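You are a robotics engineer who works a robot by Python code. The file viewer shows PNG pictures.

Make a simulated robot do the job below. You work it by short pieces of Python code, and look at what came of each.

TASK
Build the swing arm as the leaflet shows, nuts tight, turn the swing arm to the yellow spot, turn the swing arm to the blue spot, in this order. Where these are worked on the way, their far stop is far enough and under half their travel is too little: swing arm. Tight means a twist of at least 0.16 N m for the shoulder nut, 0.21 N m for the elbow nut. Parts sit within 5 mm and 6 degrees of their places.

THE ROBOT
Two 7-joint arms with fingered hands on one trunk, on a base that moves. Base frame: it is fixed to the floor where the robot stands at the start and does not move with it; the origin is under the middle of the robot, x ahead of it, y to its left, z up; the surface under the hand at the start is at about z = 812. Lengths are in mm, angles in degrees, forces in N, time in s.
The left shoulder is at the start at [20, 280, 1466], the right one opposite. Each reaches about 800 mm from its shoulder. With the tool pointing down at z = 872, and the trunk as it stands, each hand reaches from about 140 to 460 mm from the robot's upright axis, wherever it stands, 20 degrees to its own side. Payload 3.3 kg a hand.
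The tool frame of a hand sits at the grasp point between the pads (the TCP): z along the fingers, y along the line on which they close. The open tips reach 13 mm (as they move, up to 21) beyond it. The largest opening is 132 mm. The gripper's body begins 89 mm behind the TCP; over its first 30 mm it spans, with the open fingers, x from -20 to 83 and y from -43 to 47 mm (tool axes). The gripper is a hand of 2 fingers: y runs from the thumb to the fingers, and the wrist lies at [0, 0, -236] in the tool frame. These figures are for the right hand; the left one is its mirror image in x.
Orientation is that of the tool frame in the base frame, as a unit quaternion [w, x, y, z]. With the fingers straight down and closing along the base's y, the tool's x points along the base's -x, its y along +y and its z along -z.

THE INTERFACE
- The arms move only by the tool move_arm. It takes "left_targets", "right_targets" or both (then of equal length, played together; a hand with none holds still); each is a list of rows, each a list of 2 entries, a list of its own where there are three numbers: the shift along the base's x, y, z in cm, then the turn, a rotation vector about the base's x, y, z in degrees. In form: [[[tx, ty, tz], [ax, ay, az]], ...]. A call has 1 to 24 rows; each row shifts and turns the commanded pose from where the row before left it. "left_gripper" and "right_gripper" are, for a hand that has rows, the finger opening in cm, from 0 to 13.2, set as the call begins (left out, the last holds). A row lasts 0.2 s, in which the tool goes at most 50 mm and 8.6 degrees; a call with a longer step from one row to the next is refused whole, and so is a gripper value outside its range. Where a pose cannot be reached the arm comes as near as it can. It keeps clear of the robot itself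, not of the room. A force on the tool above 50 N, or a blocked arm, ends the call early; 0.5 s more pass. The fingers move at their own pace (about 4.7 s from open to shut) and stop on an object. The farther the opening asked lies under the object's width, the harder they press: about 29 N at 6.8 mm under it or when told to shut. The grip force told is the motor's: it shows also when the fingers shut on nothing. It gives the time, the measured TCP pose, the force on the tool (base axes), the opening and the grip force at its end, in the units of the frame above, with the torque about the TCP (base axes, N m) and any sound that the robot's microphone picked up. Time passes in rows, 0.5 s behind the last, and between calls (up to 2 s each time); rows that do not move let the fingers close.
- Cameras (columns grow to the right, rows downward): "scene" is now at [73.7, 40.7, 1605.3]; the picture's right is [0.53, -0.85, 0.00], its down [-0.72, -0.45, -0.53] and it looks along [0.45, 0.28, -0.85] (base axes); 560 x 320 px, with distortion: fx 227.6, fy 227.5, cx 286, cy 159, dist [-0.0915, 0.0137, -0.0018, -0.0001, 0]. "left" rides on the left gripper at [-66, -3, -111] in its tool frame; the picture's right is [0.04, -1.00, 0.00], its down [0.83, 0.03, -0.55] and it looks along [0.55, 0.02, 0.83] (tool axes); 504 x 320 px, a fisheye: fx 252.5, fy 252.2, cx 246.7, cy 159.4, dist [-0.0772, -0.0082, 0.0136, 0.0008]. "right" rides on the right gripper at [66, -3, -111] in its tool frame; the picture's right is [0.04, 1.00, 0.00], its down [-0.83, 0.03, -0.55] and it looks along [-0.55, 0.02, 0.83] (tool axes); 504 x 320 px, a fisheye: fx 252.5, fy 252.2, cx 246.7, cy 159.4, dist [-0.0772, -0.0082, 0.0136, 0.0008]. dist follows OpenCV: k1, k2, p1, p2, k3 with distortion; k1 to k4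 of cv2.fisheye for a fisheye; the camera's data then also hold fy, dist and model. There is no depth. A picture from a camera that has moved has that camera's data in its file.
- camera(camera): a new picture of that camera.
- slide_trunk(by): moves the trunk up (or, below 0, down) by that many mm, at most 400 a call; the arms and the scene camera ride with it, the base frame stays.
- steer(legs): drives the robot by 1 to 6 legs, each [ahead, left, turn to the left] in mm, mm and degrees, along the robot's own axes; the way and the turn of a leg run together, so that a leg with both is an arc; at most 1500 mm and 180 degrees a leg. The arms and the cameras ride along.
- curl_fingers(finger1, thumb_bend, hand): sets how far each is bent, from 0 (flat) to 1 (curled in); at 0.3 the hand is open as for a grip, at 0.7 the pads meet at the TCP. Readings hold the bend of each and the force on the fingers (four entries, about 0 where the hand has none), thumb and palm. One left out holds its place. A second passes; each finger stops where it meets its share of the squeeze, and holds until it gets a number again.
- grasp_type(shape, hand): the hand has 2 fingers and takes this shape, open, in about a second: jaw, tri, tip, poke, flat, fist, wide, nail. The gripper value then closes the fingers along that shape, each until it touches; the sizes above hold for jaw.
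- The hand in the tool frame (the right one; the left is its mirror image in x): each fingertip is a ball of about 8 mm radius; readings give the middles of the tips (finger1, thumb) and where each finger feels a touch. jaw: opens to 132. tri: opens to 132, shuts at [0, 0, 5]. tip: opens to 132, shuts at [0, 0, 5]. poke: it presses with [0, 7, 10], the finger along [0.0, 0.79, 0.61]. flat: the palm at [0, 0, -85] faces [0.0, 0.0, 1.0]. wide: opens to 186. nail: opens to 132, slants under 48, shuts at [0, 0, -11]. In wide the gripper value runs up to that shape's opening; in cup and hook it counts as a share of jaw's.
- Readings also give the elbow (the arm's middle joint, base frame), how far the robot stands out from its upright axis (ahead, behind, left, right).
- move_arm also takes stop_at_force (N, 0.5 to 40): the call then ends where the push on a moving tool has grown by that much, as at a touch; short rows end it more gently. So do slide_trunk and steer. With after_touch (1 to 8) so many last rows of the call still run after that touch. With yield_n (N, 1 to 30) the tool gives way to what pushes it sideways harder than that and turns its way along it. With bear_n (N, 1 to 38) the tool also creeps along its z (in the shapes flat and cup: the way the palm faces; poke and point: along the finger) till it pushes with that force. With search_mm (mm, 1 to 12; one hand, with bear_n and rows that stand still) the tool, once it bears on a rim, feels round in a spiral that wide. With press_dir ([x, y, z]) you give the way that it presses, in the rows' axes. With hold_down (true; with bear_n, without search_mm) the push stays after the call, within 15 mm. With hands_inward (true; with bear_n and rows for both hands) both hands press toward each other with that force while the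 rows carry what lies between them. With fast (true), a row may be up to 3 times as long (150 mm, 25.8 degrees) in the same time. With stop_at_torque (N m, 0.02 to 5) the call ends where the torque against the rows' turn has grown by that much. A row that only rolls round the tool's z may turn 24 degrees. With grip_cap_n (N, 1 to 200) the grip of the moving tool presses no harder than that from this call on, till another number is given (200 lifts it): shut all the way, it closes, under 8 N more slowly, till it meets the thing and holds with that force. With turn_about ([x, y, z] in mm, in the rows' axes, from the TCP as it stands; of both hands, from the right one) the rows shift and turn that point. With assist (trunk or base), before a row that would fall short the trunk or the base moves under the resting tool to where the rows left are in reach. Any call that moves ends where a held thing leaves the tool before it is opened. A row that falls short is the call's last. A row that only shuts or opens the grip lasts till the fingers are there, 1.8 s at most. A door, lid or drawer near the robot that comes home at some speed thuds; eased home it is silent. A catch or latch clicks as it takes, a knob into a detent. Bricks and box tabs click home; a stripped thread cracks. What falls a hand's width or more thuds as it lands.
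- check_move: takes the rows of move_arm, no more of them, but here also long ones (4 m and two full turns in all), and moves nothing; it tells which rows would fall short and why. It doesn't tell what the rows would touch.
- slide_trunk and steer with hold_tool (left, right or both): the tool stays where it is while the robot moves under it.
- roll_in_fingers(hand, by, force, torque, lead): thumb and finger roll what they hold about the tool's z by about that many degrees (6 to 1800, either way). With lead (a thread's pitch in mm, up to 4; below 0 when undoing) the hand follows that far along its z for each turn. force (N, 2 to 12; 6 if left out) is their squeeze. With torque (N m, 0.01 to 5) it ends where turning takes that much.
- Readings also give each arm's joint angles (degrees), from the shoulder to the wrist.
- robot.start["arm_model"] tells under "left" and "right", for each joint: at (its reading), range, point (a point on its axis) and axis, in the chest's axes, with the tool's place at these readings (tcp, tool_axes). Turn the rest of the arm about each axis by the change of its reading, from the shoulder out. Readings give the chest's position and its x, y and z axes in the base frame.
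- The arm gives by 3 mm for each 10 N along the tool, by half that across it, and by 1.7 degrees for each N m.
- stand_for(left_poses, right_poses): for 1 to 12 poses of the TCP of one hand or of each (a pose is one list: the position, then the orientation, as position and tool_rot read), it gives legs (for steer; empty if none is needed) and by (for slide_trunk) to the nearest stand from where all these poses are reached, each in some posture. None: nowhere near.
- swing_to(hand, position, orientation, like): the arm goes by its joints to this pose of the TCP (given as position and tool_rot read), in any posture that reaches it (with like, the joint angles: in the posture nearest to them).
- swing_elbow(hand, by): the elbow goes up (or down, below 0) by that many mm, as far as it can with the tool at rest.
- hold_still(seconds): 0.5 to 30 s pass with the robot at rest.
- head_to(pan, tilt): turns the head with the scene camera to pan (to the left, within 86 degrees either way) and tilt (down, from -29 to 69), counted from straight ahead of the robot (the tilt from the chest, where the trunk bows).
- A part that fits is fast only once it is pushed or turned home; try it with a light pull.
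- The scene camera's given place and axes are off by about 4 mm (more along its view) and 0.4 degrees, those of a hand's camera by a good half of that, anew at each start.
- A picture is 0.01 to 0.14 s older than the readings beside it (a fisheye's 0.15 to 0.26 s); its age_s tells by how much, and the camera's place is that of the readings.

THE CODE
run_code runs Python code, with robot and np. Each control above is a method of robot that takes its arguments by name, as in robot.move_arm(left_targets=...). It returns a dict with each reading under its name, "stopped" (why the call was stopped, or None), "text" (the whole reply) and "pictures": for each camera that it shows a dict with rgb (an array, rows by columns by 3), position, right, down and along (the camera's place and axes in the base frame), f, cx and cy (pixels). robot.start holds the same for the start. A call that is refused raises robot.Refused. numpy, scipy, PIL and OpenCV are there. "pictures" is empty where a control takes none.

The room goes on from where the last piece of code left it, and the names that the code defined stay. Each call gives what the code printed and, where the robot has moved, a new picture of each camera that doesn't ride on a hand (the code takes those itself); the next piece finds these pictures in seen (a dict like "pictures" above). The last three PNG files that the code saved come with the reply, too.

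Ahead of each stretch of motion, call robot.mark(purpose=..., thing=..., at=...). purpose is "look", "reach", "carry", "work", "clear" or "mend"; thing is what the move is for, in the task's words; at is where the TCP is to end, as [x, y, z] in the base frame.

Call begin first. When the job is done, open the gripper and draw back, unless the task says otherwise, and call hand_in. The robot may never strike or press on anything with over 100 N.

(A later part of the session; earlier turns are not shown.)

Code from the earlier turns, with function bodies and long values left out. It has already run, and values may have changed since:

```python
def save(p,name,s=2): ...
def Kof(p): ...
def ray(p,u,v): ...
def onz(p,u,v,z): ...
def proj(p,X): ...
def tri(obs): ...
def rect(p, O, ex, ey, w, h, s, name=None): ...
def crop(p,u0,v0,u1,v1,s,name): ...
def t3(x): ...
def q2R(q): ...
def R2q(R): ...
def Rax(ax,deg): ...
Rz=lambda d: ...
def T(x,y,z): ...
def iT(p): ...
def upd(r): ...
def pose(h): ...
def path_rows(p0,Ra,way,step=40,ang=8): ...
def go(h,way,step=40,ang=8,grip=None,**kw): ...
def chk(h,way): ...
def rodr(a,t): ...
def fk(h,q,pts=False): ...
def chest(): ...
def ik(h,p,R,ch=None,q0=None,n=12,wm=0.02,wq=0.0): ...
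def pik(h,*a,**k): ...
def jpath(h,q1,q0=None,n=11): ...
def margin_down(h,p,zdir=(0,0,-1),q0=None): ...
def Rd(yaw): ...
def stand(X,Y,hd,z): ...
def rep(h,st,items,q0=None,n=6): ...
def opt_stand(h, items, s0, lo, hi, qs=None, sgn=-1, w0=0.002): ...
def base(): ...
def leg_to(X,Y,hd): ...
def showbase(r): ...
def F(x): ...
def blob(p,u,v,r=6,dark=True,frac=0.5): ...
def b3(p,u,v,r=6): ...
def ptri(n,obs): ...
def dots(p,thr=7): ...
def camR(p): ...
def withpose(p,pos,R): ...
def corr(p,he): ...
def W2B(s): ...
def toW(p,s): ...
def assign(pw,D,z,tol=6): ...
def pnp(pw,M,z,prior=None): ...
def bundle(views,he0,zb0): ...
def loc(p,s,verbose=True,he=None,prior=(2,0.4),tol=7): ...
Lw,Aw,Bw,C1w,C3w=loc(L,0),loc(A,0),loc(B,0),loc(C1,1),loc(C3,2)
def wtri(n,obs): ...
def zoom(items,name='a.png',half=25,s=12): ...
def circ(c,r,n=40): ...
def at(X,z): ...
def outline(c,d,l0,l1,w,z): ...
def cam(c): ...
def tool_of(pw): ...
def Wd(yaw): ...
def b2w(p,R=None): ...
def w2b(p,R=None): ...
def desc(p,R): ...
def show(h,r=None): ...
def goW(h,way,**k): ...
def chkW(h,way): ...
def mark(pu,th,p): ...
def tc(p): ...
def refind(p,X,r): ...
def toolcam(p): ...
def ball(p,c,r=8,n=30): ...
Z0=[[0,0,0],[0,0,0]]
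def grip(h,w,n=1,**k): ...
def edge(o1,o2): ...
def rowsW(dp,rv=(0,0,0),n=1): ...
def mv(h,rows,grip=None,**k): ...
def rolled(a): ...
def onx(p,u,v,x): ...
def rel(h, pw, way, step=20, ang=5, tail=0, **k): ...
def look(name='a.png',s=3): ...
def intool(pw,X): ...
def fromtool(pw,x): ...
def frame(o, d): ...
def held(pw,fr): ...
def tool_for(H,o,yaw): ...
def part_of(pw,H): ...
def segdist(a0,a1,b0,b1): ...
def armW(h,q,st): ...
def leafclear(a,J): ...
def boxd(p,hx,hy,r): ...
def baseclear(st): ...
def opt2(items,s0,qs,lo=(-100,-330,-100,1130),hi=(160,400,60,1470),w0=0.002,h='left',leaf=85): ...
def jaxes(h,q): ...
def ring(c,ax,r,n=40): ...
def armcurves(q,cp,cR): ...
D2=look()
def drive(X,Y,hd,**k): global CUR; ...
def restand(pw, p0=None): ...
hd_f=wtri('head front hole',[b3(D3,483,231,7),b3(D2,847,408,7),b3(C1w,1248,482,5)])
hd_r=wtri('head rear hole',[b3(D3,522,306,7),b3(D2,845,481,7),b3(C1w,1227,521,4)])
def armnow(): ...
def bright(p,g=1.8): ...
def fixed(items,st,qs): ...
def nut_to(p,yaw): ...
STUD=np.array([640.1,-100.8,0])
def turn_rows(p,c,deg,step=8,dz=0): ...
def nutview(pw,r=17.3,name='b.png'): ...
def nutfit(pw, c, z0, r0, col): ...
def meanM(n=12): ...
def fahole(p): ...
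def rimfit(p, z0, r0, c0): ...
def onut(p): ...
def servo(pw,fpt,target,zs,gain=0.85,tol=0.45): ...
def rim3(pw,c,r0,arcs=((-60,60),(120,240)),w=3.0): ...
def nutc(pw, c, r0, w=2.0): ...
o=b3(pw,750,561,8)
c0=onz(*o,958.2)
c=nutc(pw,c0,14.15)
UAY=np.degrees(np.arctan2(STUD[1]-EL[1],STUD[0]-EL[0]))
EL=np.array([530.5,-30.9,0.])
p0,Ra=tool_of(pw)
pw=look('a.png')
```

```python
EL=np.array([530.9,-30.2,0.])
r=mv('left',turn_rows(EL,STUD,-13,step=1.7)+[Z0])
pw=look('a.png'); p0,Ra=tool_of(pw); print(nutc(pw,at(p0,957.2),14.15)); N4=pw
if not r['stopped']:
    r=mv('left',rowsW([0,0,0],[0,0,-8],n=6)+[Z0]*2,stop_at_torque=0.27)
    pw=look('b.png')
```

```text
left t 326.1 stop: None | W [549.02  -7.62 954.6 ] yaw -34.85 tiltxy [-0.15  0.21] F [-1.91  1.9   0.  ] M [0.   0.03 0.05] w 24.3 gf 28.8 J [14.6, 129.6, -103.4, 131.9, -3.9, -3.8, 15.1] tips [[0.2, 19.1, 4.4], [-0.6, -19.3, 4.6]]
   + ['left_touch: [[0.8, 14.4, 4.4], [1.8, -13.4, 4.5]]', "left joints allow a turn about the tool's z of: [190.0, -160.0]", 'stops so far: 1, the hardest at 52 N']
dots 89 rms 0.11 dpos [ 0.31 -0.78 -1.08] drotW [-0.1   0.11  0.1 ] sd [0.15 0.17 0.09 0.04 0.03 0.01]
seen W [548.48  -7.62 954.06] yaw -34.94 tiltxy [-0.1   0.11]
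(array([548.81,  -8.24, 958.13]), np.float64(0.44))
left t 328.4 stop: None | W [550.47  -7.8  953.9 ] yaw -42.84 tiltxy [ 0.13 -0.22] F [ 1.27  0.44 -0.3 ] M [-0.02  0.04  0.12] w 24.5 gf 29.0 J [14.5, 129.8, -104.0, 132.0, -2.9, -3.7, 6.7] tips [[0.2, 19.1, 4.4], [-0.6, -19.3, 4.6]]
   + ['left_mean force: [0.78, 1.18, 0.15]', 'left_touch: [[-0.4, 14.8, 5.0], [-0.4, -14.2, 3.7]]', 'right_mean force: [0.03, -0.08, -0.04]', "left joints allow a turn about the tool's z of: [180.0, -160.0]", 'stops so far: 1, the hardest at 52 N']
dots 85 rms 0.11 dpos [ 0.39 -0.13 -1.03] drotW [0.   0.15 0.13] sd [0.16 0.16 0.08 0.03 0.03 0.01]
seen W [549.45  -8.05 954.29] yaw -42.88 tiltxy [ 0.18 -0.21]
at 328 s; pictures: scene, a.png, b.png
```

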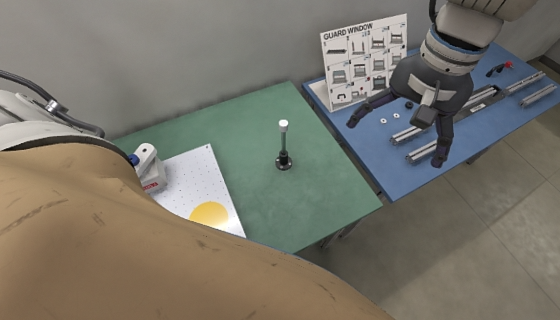

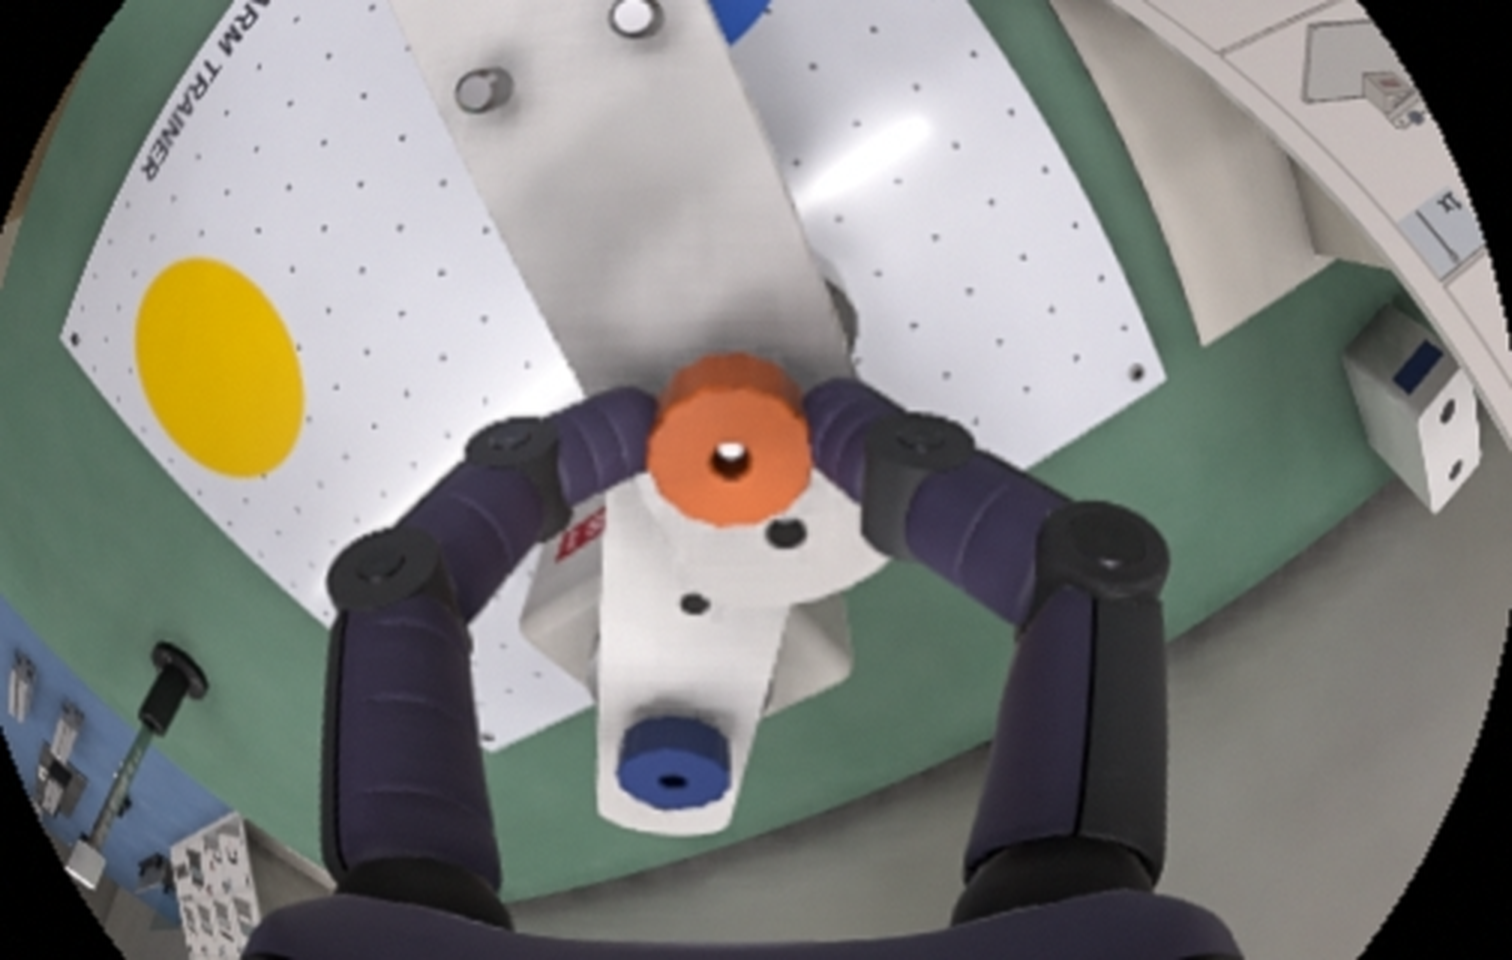

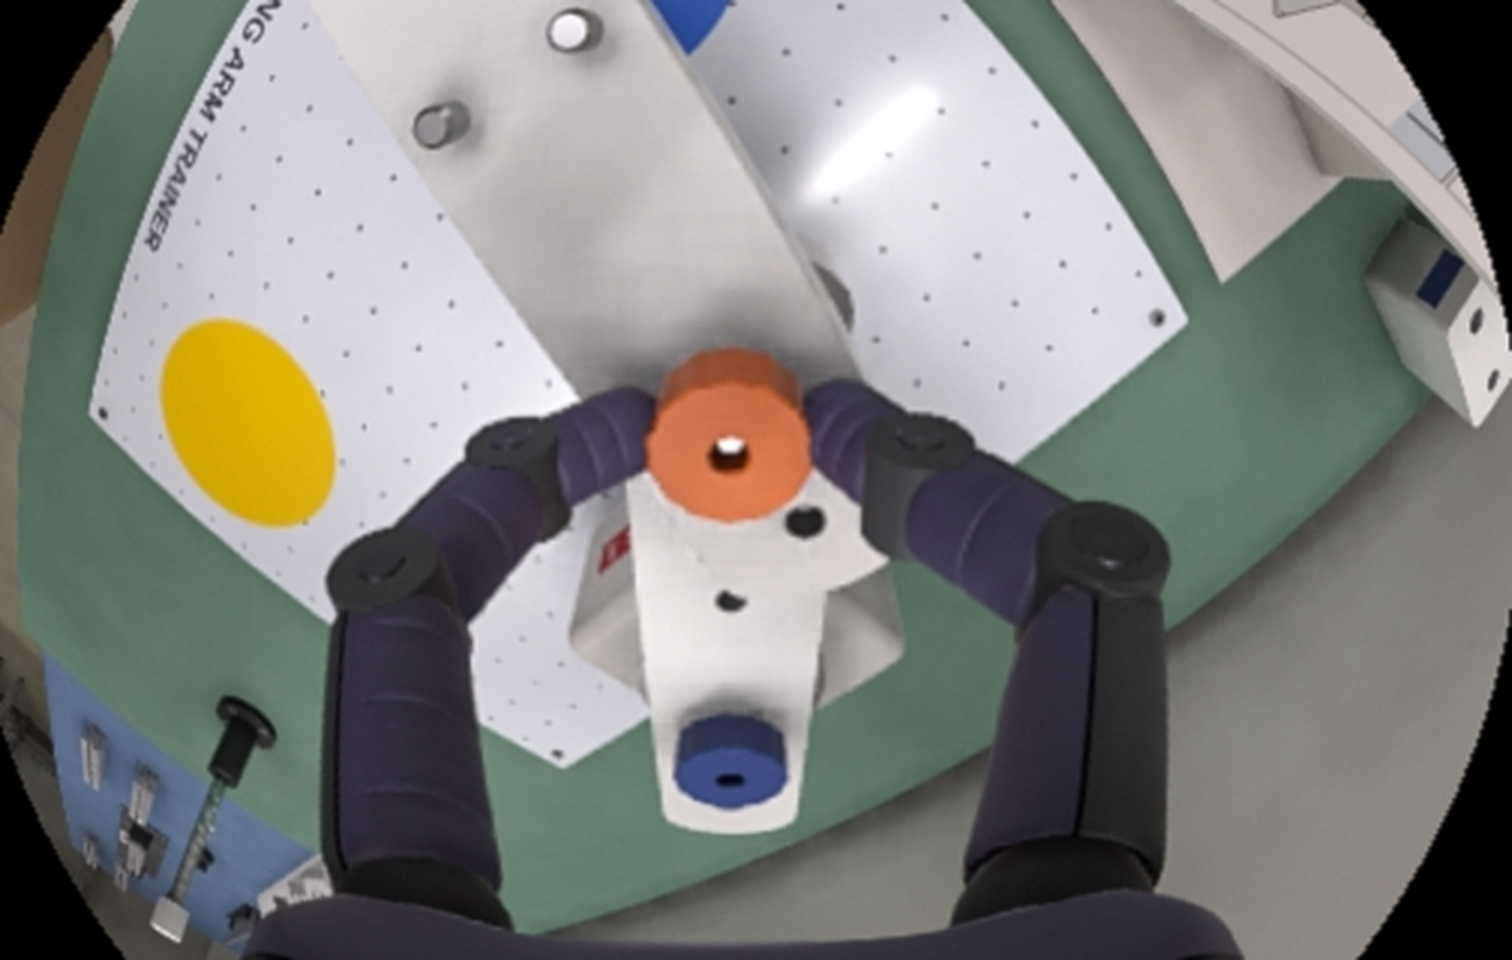

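```python
N5=pw
r=mv('left',rowsW([0,0,0],[0,0,-12],n=9)+[Z0]*2,stop_at_torque=0.16)
Ms=[]
for i in range(6):
    rr=robot.camera(camera='left'); Ms.append(rr['left_wrist_torque'])
print(Ms)
pw=look('b.png'); N6=pw
zoom([(N4,243,150),(N5,243,150),(N6,243,150)],'a.png',35,7)
```

```text
left t 331.5 stop: stopped in row 8 (left hand): the torque grew by the amount asked; the commanded pose is now the measured one | W [550.65  -5.6  955.8 ] yaw -52.11 tiltxy [0.07 0.09] F [ 1.04  1.95 -0.7 ] M [-0.01  0.04  0.22] w 24.5 gf 29.4 J [13.8, 129.7, -103.5, 131.8, -2.9, -3.6, -2.2] tips [[0.2, 19.1, 4.4], [-0.6, -19.3, 4.6]]
   + ['left_touch: [[0.3, 13.7, 5.2], [0.4, -14.4, 4.2]]', "left joints allow a turn about the tool's z of: [170.0, -170.0]", 'stops so far: 1, the hardest at 52 N', 'stopped in row 8 (left hand): the torque grew by the amount asked; the commanded pose is now the measured one']
Traceback (most recent call last):
  File "code105", line 5, in <module>
    rr=robot.camera(camera='left'); Ms.append(rr['left_wrist_torque'])
                                              ~~^^^^^^^^^^^^^^^^^^^^^
KeyError: 'left_wrist_torque'
at 332 s; pictures: scene
```

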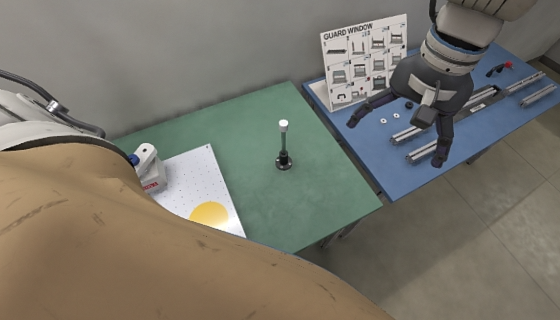

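```python
r=mv('left',rowsW([0,0,0],[0,0,-3],n=3)+[Z0]*2)
r=upd(robot.hold_still(seconds=0.5)); show('left',r)
pw=look('b.png'); N6=pw
zoom([(N4,243,150),(N5,243,150),(N6,243,150)],'a.png',35,7)
```

```text
left t 332.6 stop: None | W [550.71  -5.95 954.2 ] yaw -54.83 tiltxy [0.32 0.03] F [ 1.21  0.79 -0.7 ] M [-0.01  0.02  0.31] w 24.5 gf 29.4 J [13.8, 129.7, -103.9, 132.0, -2.4, -4.1, -5.2] tips [[0.2, 19.1, 4.4], [-0.6, -19.3, 4.6]]
   + ['left_mean force: [1.37, 1.57, -0.98]', 'left_touch: [[-0.8, 15.4, 4.2], [-0.7, -13.6, 4.0]]', 'right_mean force: [-0.1, -0.22, -0.38]', "left joints allow a turn about the tool's z of: [160.0, -180.0]", 'stops so far: 1, the hardest at 52 N']
left t 333.1 stop: None | W [550.66  -5.82 954.2 ] yaw -54.83 tiltxy [0.32 0.03] F [ 1.63 -0.26 -0.3 ] M [-0.04  0.06  0.33] w 24.5 gf 28.5 J [13.8, 129.7, -104.0, 132.0, -2.4, -4.1, -5.2] tips [[0.2, 19.1, 4.4], [-0.6, -19.3, 4.6]]
   + ['left_mean force: [1.9, 1.53, -0.48]', 'left_touch: [[0.0, 15.3, 5.2], [0.0, -13.9, 4.4]]', 'right_mean force: [0.07, 0.05, -0.04]', 'stops so far: 1, the hardest at 52 N']
dots 79 rms 0.14 dpos [-1.13 -0.19 -0.89] drotW [0.04 0.1  0.08] sd [0.18 0.17 0.08 0.03 0.03 0.01]
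seen W [549.23  -6.56 954.5 ] yaw -54.80 tiltxy [0.33 0.13]
at 333 s; pictures: scene, b.png, a.png
```

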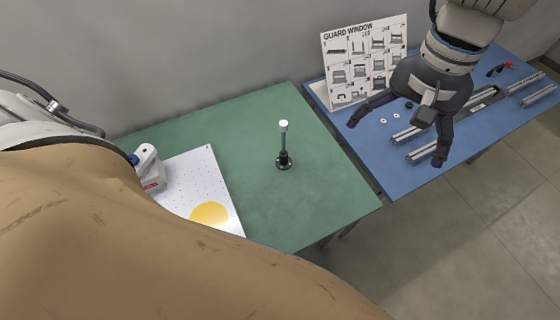

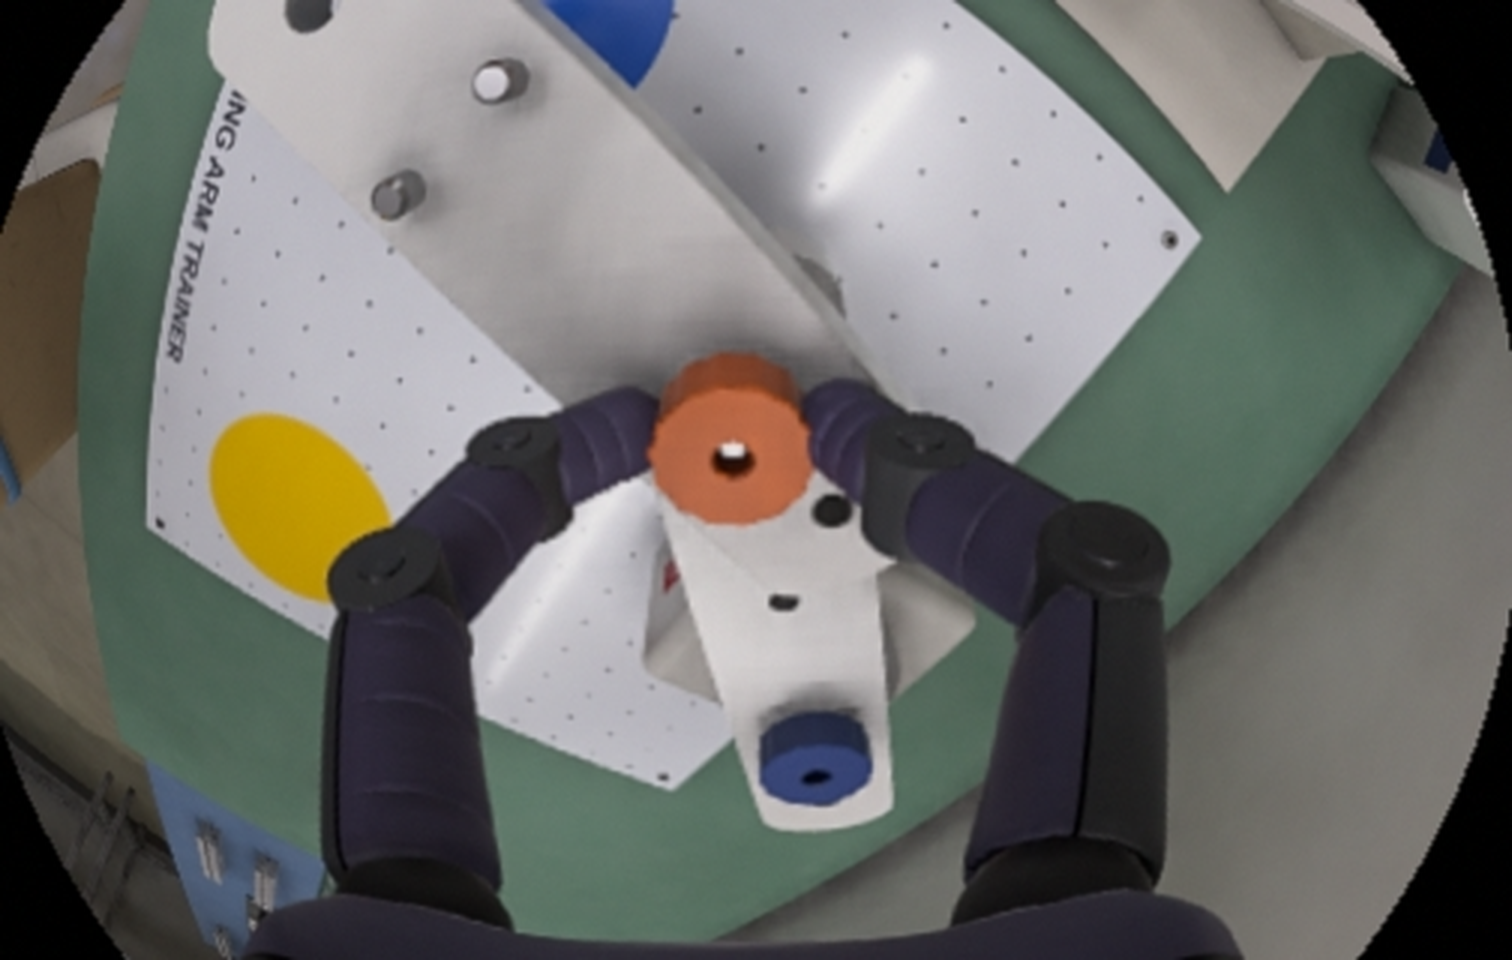

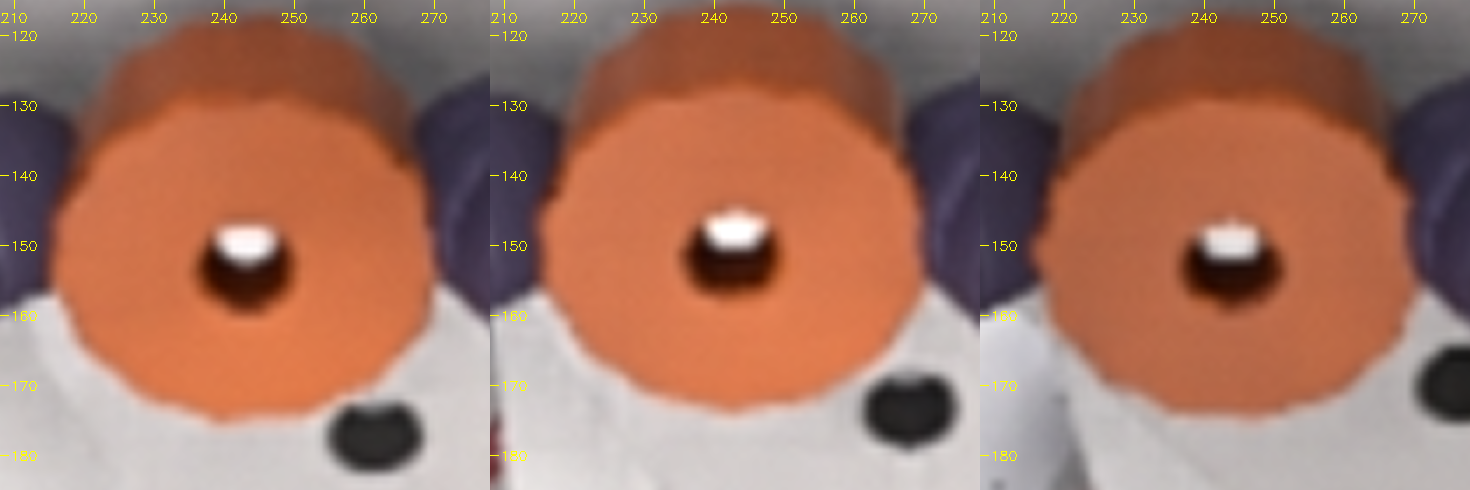

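```python
import linecache
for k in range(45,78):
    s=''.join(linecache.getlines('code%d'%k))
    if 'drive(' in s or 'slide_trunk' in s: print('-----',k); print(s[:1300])
save(Lw,'a.png',3); save(Aw,'b.png',3); save(D2,'c.png',3)
```

```text
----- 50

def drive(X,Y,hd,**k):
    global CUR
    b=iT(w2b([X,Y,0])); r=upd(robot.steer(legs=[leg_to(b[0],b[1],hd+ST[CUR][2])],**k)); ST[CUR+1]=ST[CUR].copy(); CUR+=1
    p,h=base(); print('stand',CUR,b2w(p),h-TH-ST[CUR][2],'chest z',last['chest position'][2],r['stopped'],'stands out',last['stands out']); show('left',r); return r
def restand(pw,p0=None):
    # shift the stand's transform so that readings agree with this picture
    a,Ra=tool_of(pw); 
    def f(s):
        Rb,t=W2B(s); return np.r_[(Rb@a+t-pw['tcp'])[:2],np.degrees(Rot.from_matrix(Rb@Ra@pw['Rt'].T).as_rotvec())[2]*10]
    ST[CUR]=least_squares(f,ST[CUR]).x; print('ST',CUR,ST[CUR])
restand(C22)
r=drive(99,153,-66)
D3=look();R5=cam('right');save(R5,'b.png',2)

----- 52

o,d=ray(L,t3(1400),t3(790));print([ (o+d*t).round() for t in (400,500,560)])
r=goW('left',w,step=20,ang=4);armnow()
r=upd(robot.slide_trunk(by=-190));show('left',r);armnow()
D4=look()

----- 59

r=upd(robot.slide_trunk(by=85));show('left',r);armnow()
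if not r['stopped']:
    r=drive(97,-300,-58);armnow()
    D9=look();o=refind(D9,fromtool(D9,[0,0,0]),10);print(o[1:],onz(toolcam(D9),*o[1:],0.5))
at 333 s; pictures: a.png, b.png, c.png
```

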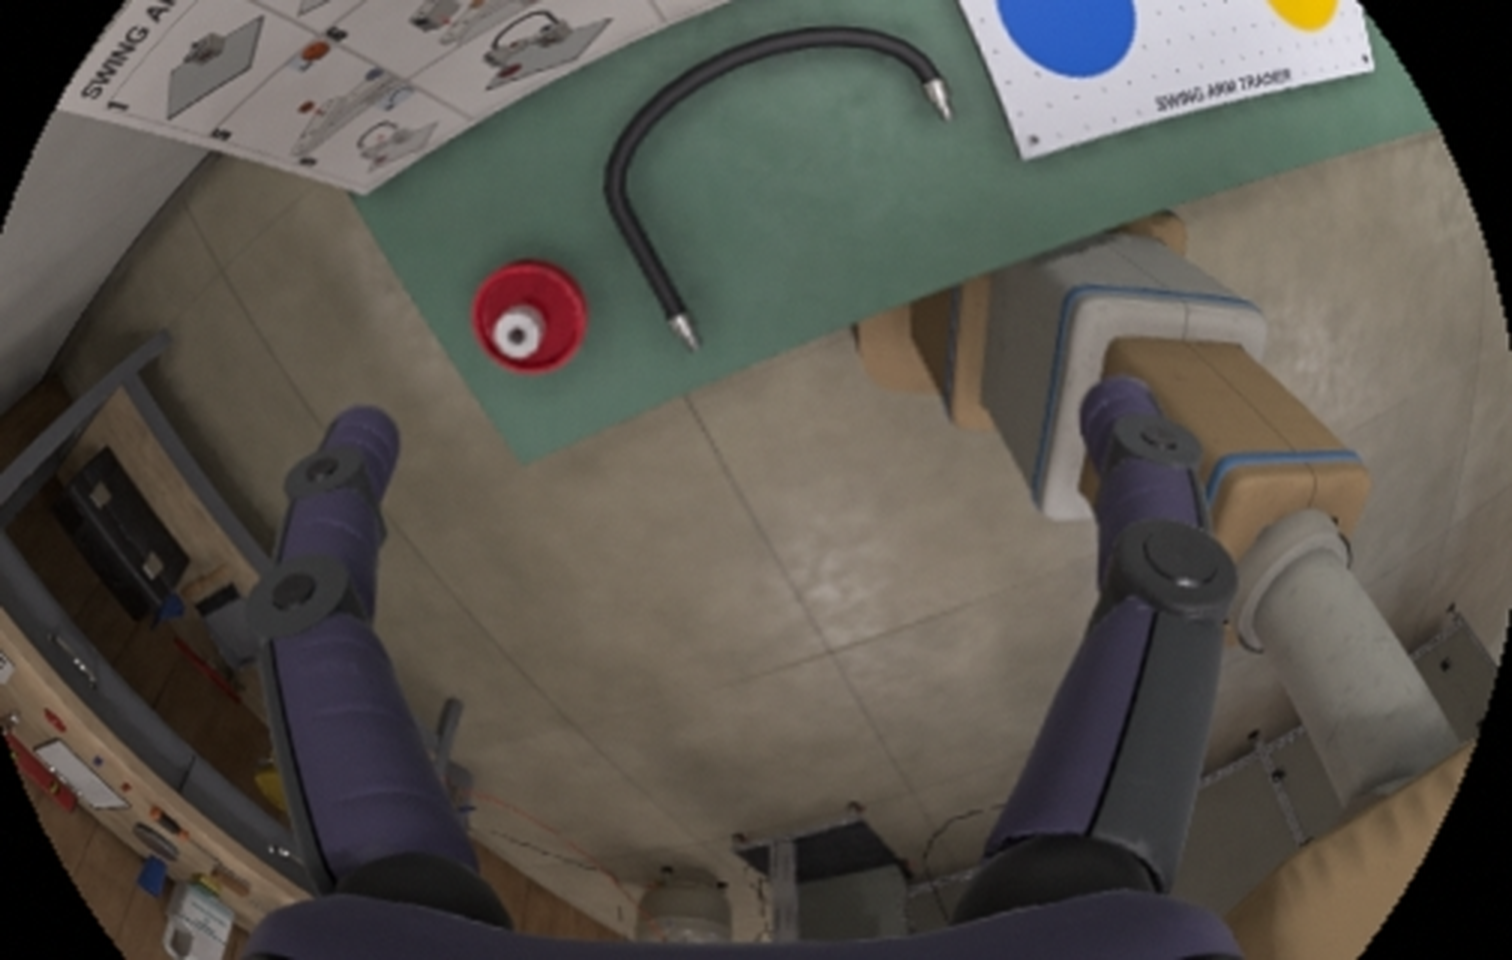

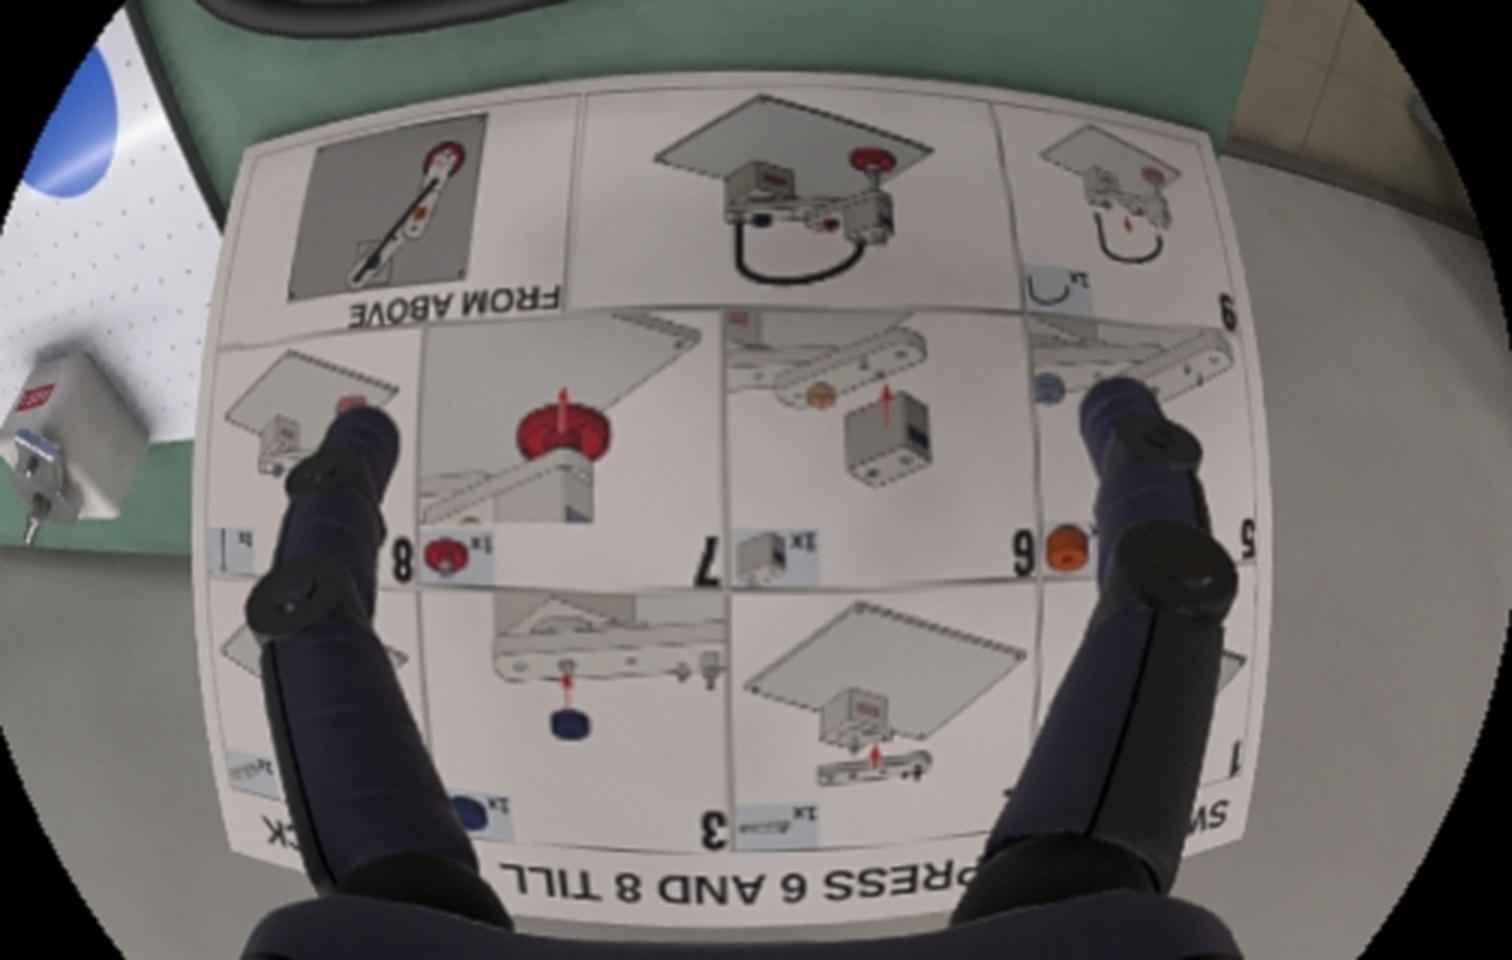

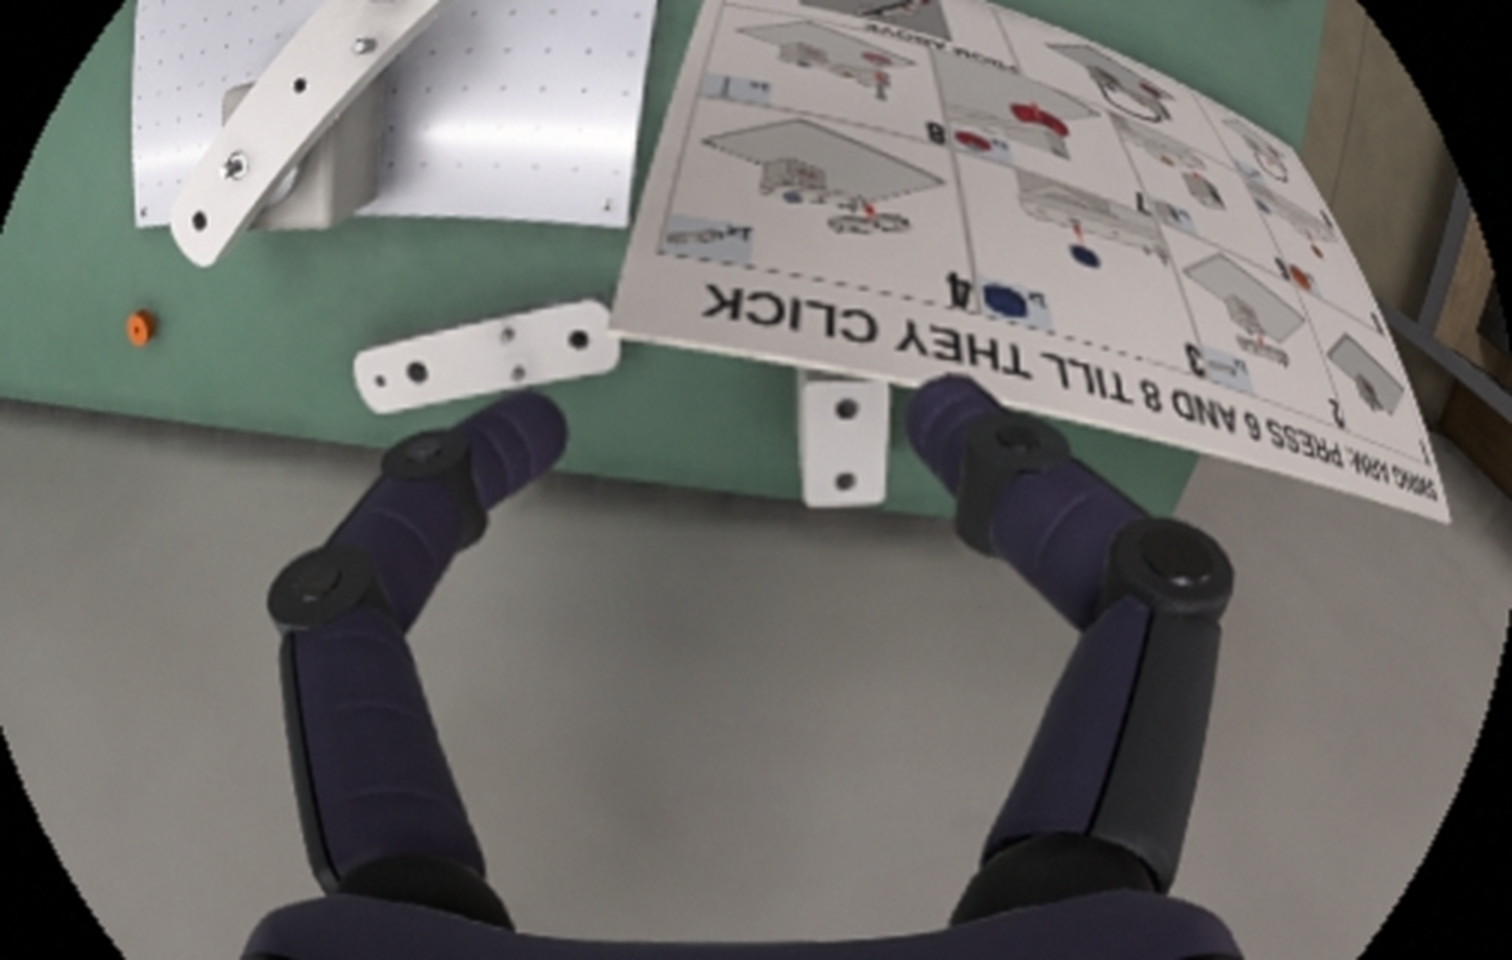

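```python
for nm,(u,v),z in [('long tip',(697,350),808),('long collar',(676,316),808),('short tip',(951,119),808),('short collar',(931,82),808),('foot c',(530,316),818),('foot top',(516,335),850),('foot l',(472,316),818),('foot r',(588,316),818)]:
    print(nm,onz(Lw,t3(u),t3(v),z).round(1))
pts=[(676,316),(640,255),(617,200),(618,165),(645,122),(700,78),(770,47),(840,37),(890,47),(920,68),(931,82)]
print(np.array([onz(Lw,t3(u),t3(v),808) for u,v in pts]).round(0))
hc=(hd_f+hd_r)/2; print(hd_f,hd_r,hc)
pick=('pick',np.array(at(hc,850.)),Wd(11.4)); place=('place',np.array([459,19,990.]),Wd(-16.5))
q0=[40,90,-85,80,-50,10,20]
x=opt2([pick],(100,0,-58,1250),[q0])
x=opt2([pick,place],(100,150,-66,1280),[q0,[14,130,-104,132,-2,-4,-5]])
x=opt2([place],(100,0,-20,1400),[[14,100,-100,110,-2,-4,-5]])
```

```text
long tip [283.9 391.3 808. ]
long collar [315.7 392.9 808. ]
short tip [375.9 149.9 808. ]
short collar [406.6 153.  808. ]
foot c [369.2 488.  818. ]
foot top [368.8 491.  850. ]
foot l [391.7 529.3 818. ]
foot r [348.3 448.5 818. ]
[[316. 393. 808.]
 [370. 394. 808.]
 [415. 389. 808.]
 [438. 377. 808.]
 [458. 346. 808.]
 [470. 298. 808.]
 [471. 246. 808.]
 [459. 199. 808.]
 [441. 170. 808.]
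 [419. 156. 808.]
 [407. 153. 808.]]
[774.   250.69 869.76] [822.72 260.54 870.1 ] [798.36 255.61 869.93]
stand [  99.   -7.  -63. 1261.] cost 0.00 [170.  22.]
  pick [ -3.  98. -63.  62. -29.  33.  61.] err 0.0 m 49 elbow [ 617.  228. 1276.] j5 [ 769.  231. 1146.] leaf [214. 129. 131. 136.]
stand [  -5.  258.  -86. 1267.] cost 0.75 [ 45. 150.]
  pick [  33.   82. -117.   26.  -12.   57.   91.] err 0.0 m 24 elbow [ 558.  254. 1207.] j5 [ 740.  245. 1125.] leaf [175.  85.  97. 136.]
  place [-26. 121.   8. 124. -57.  12. 116.] err 0.0 m 20 elbow [ 525.  184. 1396.] j5 [ 448.   29. 1296.] leaf [355. 326. 282. 233.]
stand [ -29. -116.  -47. 1470.] cost 0.17 [313. 144.]
  place [  65.   74. -107.  107.  -52.  -17.   58.] err 0.0 m 32 elbow [ 448.  177. 1419.] j5 [ 479.   24. 1294.] leaf [411. 311. 282. 233.]
at 333 s; pictures: none, as the robot has not moved
```

```python
for st in [(100,60,-45),(100,90,-45),(100,100,-50)]:
    for z in (1270,1304):
        fixed([pick],st+(z,),[[20,95,-90,50,-20,40,70]])
    fixed([place],st+(1430,),[[14,100,-100,110,-2,-4,-5]])
```

```text
stand [ 100.   60.  -45. 1270.] cost 26.26 [173.  15.]
  pick [  79.   52. -123.   31.  -59.   31.   46.] err 0.0 m 24 elbow [ 594.  260. 1219.] j5 [ 778.  226. 1147.] leaf [167. 117. 135. 136.]
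stand [ 100.   60.  -45. 1304.] cost 26.59 [173.  15.]
  pick [  72.   47. -129.   24.  -50.   39.   52.] err 0.1 m 18 elbow [ 588.  244. 1223.] j5 [ 769.  222. 1141.] leaf [173. 112. 129. 136.]
stand [ 100.   60.  -45. 1430.] cost 26.23 [173.  15.]
  place [  86.   29. -122.  114.  -60.  -17.  110.] err 0.0 m 24 elbow [ 579.  143. 1397.] j5 [ 475.    7. 1294.] leaf [340. 313. 282. 233.]
stand [ 100.   90.  -45. 1270.] cost 26.30 [152.  15.]
  pick [  80.   48. -124.   30.  -60.   31.   49.] err 0.0 m 23 elbow [ 595.  271. 1218.] j5 [ 776.  227. 1147.] leaf [166. 116. 134. 136.]
stand [ 100.   90.  -45. 1304.] cost 26.73 [152.  15.]
  pick [  73.   43. -131.   23.  -50.   39.   56.] err 0.1 m 16 elbow [ 587.  256. 1222.] j5 [ 767.  224. 1141.] leaf [173. 111. 128. 135.]
stand [ 100.   90.  -45. 1430.] cost 26.17 [152.  15.]
  place [  86.   24. -121.  108.  -59.  -13.  110.] err 0.0 m 25 elbow [ 569.  149. 1400.] j5 [ 472.   10. 1295.] leaf [345. 316. 282. 233.]
stand [ 100.  100.  -50. 1270.] cost 22.93 [130.  15.]
  pick [  81.   61. -119.   45.  -60.   22.   52.] err 0.0 m 24 elbow [ 610.  300. 1234.] j5 [ 781.  236. 1152.] leaf [175. 128. 136. 136.]
stand [ 100.  100.  -50. 1304.] cost 22.85 [130.  15.]
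  pick [  73.   56. -117.   36.  -55.   25.   52.] err 0.0 m 29 elbow [ 607.  282. 1240.] j5 [ 779.  232. 1150.] leaf [182. 128. 136. 136.]
stand [ 100.  100.  -50. 1430.] cost 23.00 [130.  15.]
  place [  86.   28. -121.  112.  -60.  -15.  114.] err 0.0 m 24 elbow [ 583.  138. 1398.] j5 [ 473.    7. 1295.] leaf [340. 314. 282. 233.]
at 333 s; pictures: none, as the robot has not moved
```

```python
mark('clear','elbow nut',[553,-4,995])
r=mv('left',rowsW([0,0,0],[0,0,12],n=3),grip=4.4)
pw=look('a.png');N7=pw
print(r['left_width'],r['left_finger_force'])
```

```text
left t 334.7 stop: None | W [550.4   -5.93 954.6 ] yaw -43.54 tiltxy [0.41 0.  ] F [ 0.32 -0.03  0.4 ] M [ 0.04 -0.02  0.01] w 44.1 gf 0.1 J [14.4, 129.8, -104.2, 131.9, -2.7, -3.9, 6.1] tips [[-0.1, 30.1, 4.6], [0.4, -30.6, 5.1]]
   + ["left joints allow a turn about the tool's z of: [180.0, -160.0]", 'stops so far: 1, the hardest at 52 N']
dots 85 rms 0.12 dpos [-1.01 -0.17 -0.29] drotW [-0.02  0.07  0.19] sd [0.15 0.17 0.09 0.04 0.03 0.01]
seen W [548.55  -6.6  955.43] yaw -43.41 tiltxy [ 0.39 -0.  ]
44.1 0.1
at 335 s; pictures: scene, a.png
```

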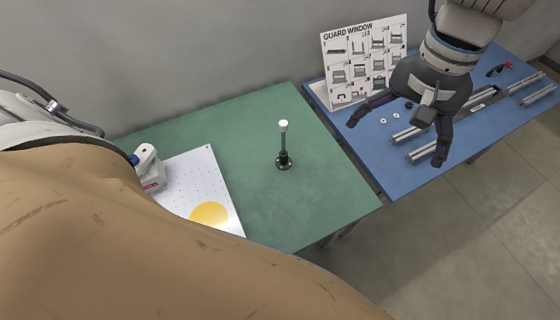

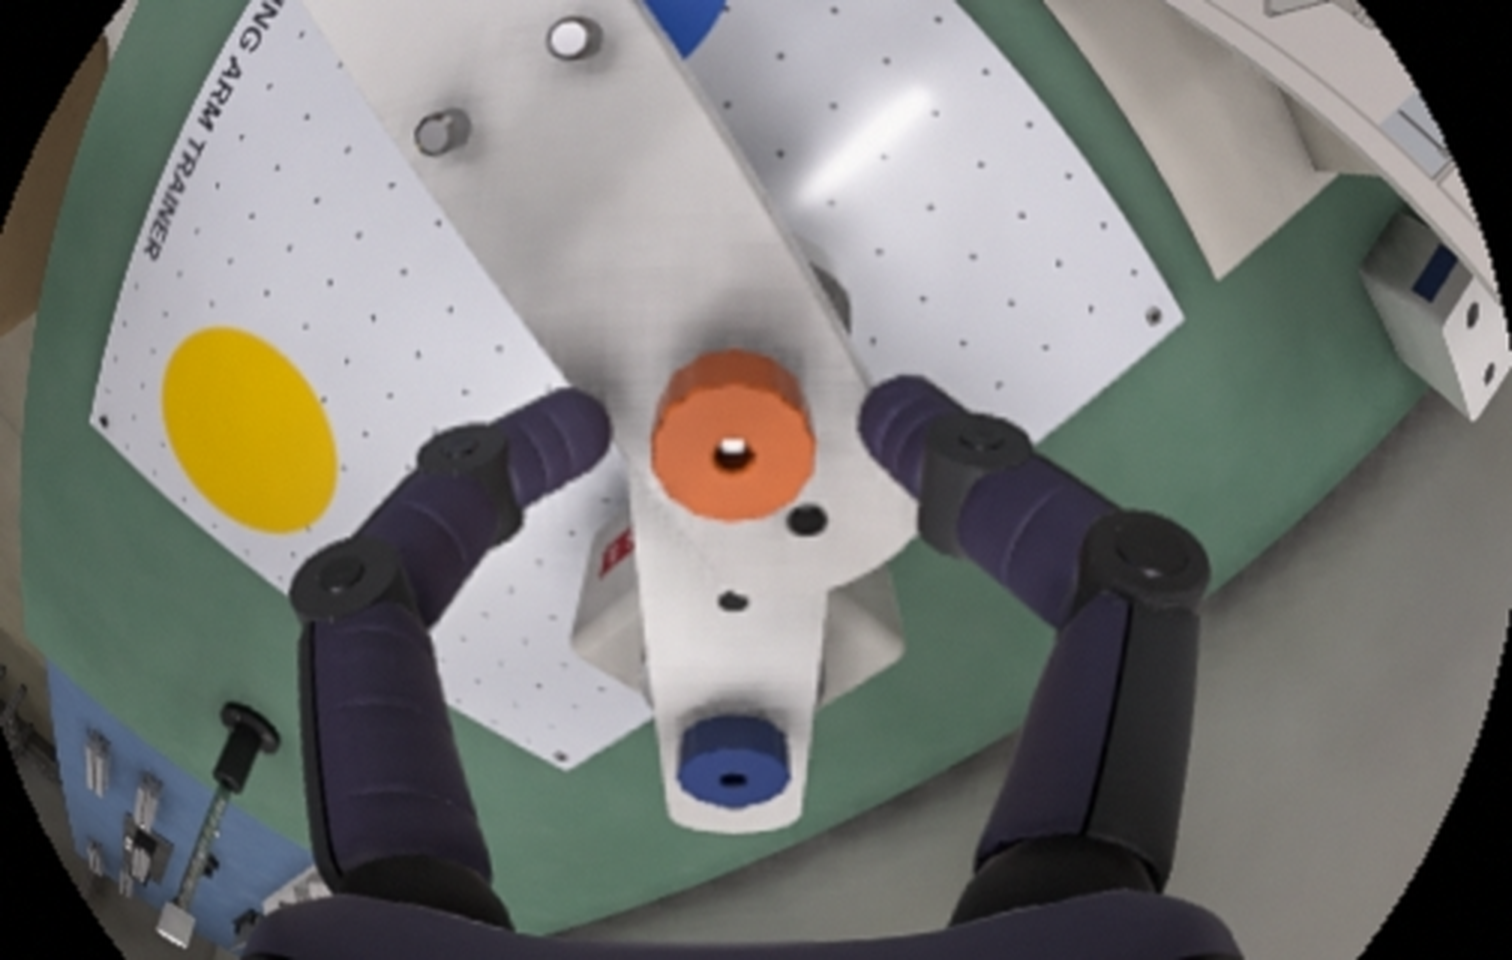

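```python
r=goW('left',[([552,-6,1005],Wd(-43))],step=17);r=mv('left',[Z0])
G0=look('b.png'); restand(G0)
w=[([745,20,1000],Wd(11.4))]
chkW('left',w)
mark('reach','head',at(hc,850))
r=goW('left',w,step=25,ang=6,grip=7.2);r=mv('left',[Z0]);armnow()
G1=look('a.png')
```

```text
left t 335.8 stop: None | W [ 551.34   -6.   1004.8 ] yaw -42.96 tiltxy [-0.13  0.22] F [-0.29  0.34 -0.1 ] M [ 0.    0.   -0.03] w 44.1 gf 0.0 J [11.3, 140.8, -99.7, 135.1, -4.8, 4.6, 7.5] tips [[-0.1, 30.1, 4.6], [0.4, -30.6, 5.1]]
   + ["left joints allow a turn about the tool's z of: [180.0, -160.0]", 'stops so far: 1, the hardest at 52 N']
left t 336.0 stop: None | W [ 551.08   -6.11 1004.8 ] yaw -42.96 tiltxy [-0.13  0.22] F [-0.02  0.98 -0.1 ] M [-0.01  0.01  0.05] w 44.1 gf 0.2 J [11.3, 140.8, -99.8, 135.2, -4.8, 4.5, 7.5] tips [[-0.1, 30.1, 4.6], [0.4, -30.6, 5.1]]
   + ['left_mean force: [0.49, -0.12, 0.31]', 'right_mean force: [-0.05, 0.39, -0.03]', "left joints allow a turn about the tool's z of: [180.0, -160.0]", 'stops so far: 1, the hardest at 52 N']
dots 93 rms 0.10 dpos [ 0.08 -0.42 -0.71] drotW [0.07 0.11 0.14] sd [0.2  0.19 0.11 0.03 0.03 0.02]
seen W [ 550.34   -7.72 1004.24] yaw -42.89 tiltxy [-0.22  0.1 ]
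ST 4 [ 1.31 -1.43  0.17]
every row is in reach
left fingertips at the last pose, as now bent (base frame): [[698.0, 282.0, 996.0], [664.0, 331.0, 997.0]]
left t 338.5 stop: None | W [ 743.03   21.29 1000.5 ] yaw 11.84 tiltxy [-0.02 -0.23] F [-0.24  0.21 -0.3 ] M [-0.   -0.03 -0.02] w 70.8 gf 0.0 J [9.3, 121.9, -79.1, 87.0, -21.9, 34.3, 63.5] tips [[0.0, 43.7, 5.5], [0.6, -43.9, 4.8]]
   + ["left joints allow a turn about the tool's z of: [280.0, -130.0]", 'stops so far: 1, the hardest at 52 N']
left t 338.9 stop: None | W [ 743.56   21.51 1000.  ] yaw 11.73 tiltxy [-0.01 -0.11] F [ 0.05 -0.13  0.  ] M [-0.02 -0.04  0.02] w 70.8 gf 0.0 J [9.3, 121.8, -79.1, 86.8, -21.8, 34.2, 63.3] tips [[0.0, 43.7, 5.5], [0.6, -43.9, 4.8]]
   + ['left_mean force: [0.07, -0.21, 0.11]', 'right_mean force: [0.16, -0.15, -0.07]', "left joints allow a turn about the tool's z of: [280.0, -130.0]", 'stops so far: 1, the hardest at 52 N']
shoulder [ 346. -173. 1306.] elbow [ 561.  -22. 1434.] j5 [ 707.   -2. 1299.] j6 [ 739.   23. 1240.] leaf [412. 275. 222. 141.]
Traceback (most recent call last):
  File "code113", line 7, in <module>
    G1=look('a.png')
  File "code39", line 13, in look
    p=cam('left');pw=loc(p,CUR);print('seen',desc(*tool_of(pw)));save(p,name,s);return pw
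                     ~~~^^^^^^^
  File "code19", line 4, in loc
    pw=toW(corr(p,HE if he is None else he),ST[s]); D=dots(p); M=assign(pw,D,ZB,tol) if len(D) else []
                                                                 ~~~~~~^^^^^^^^^^^^^
  File "code18", line 17, in assign
    X=onz(pw,u,v,z); ij=np.round((G0-X[:2])/25)
                                  ~~^~~~~~
TypeError: unsupported operand type(s) for -: 'dict' and 'float'
at 339 s; pictures: scene, b.png
```

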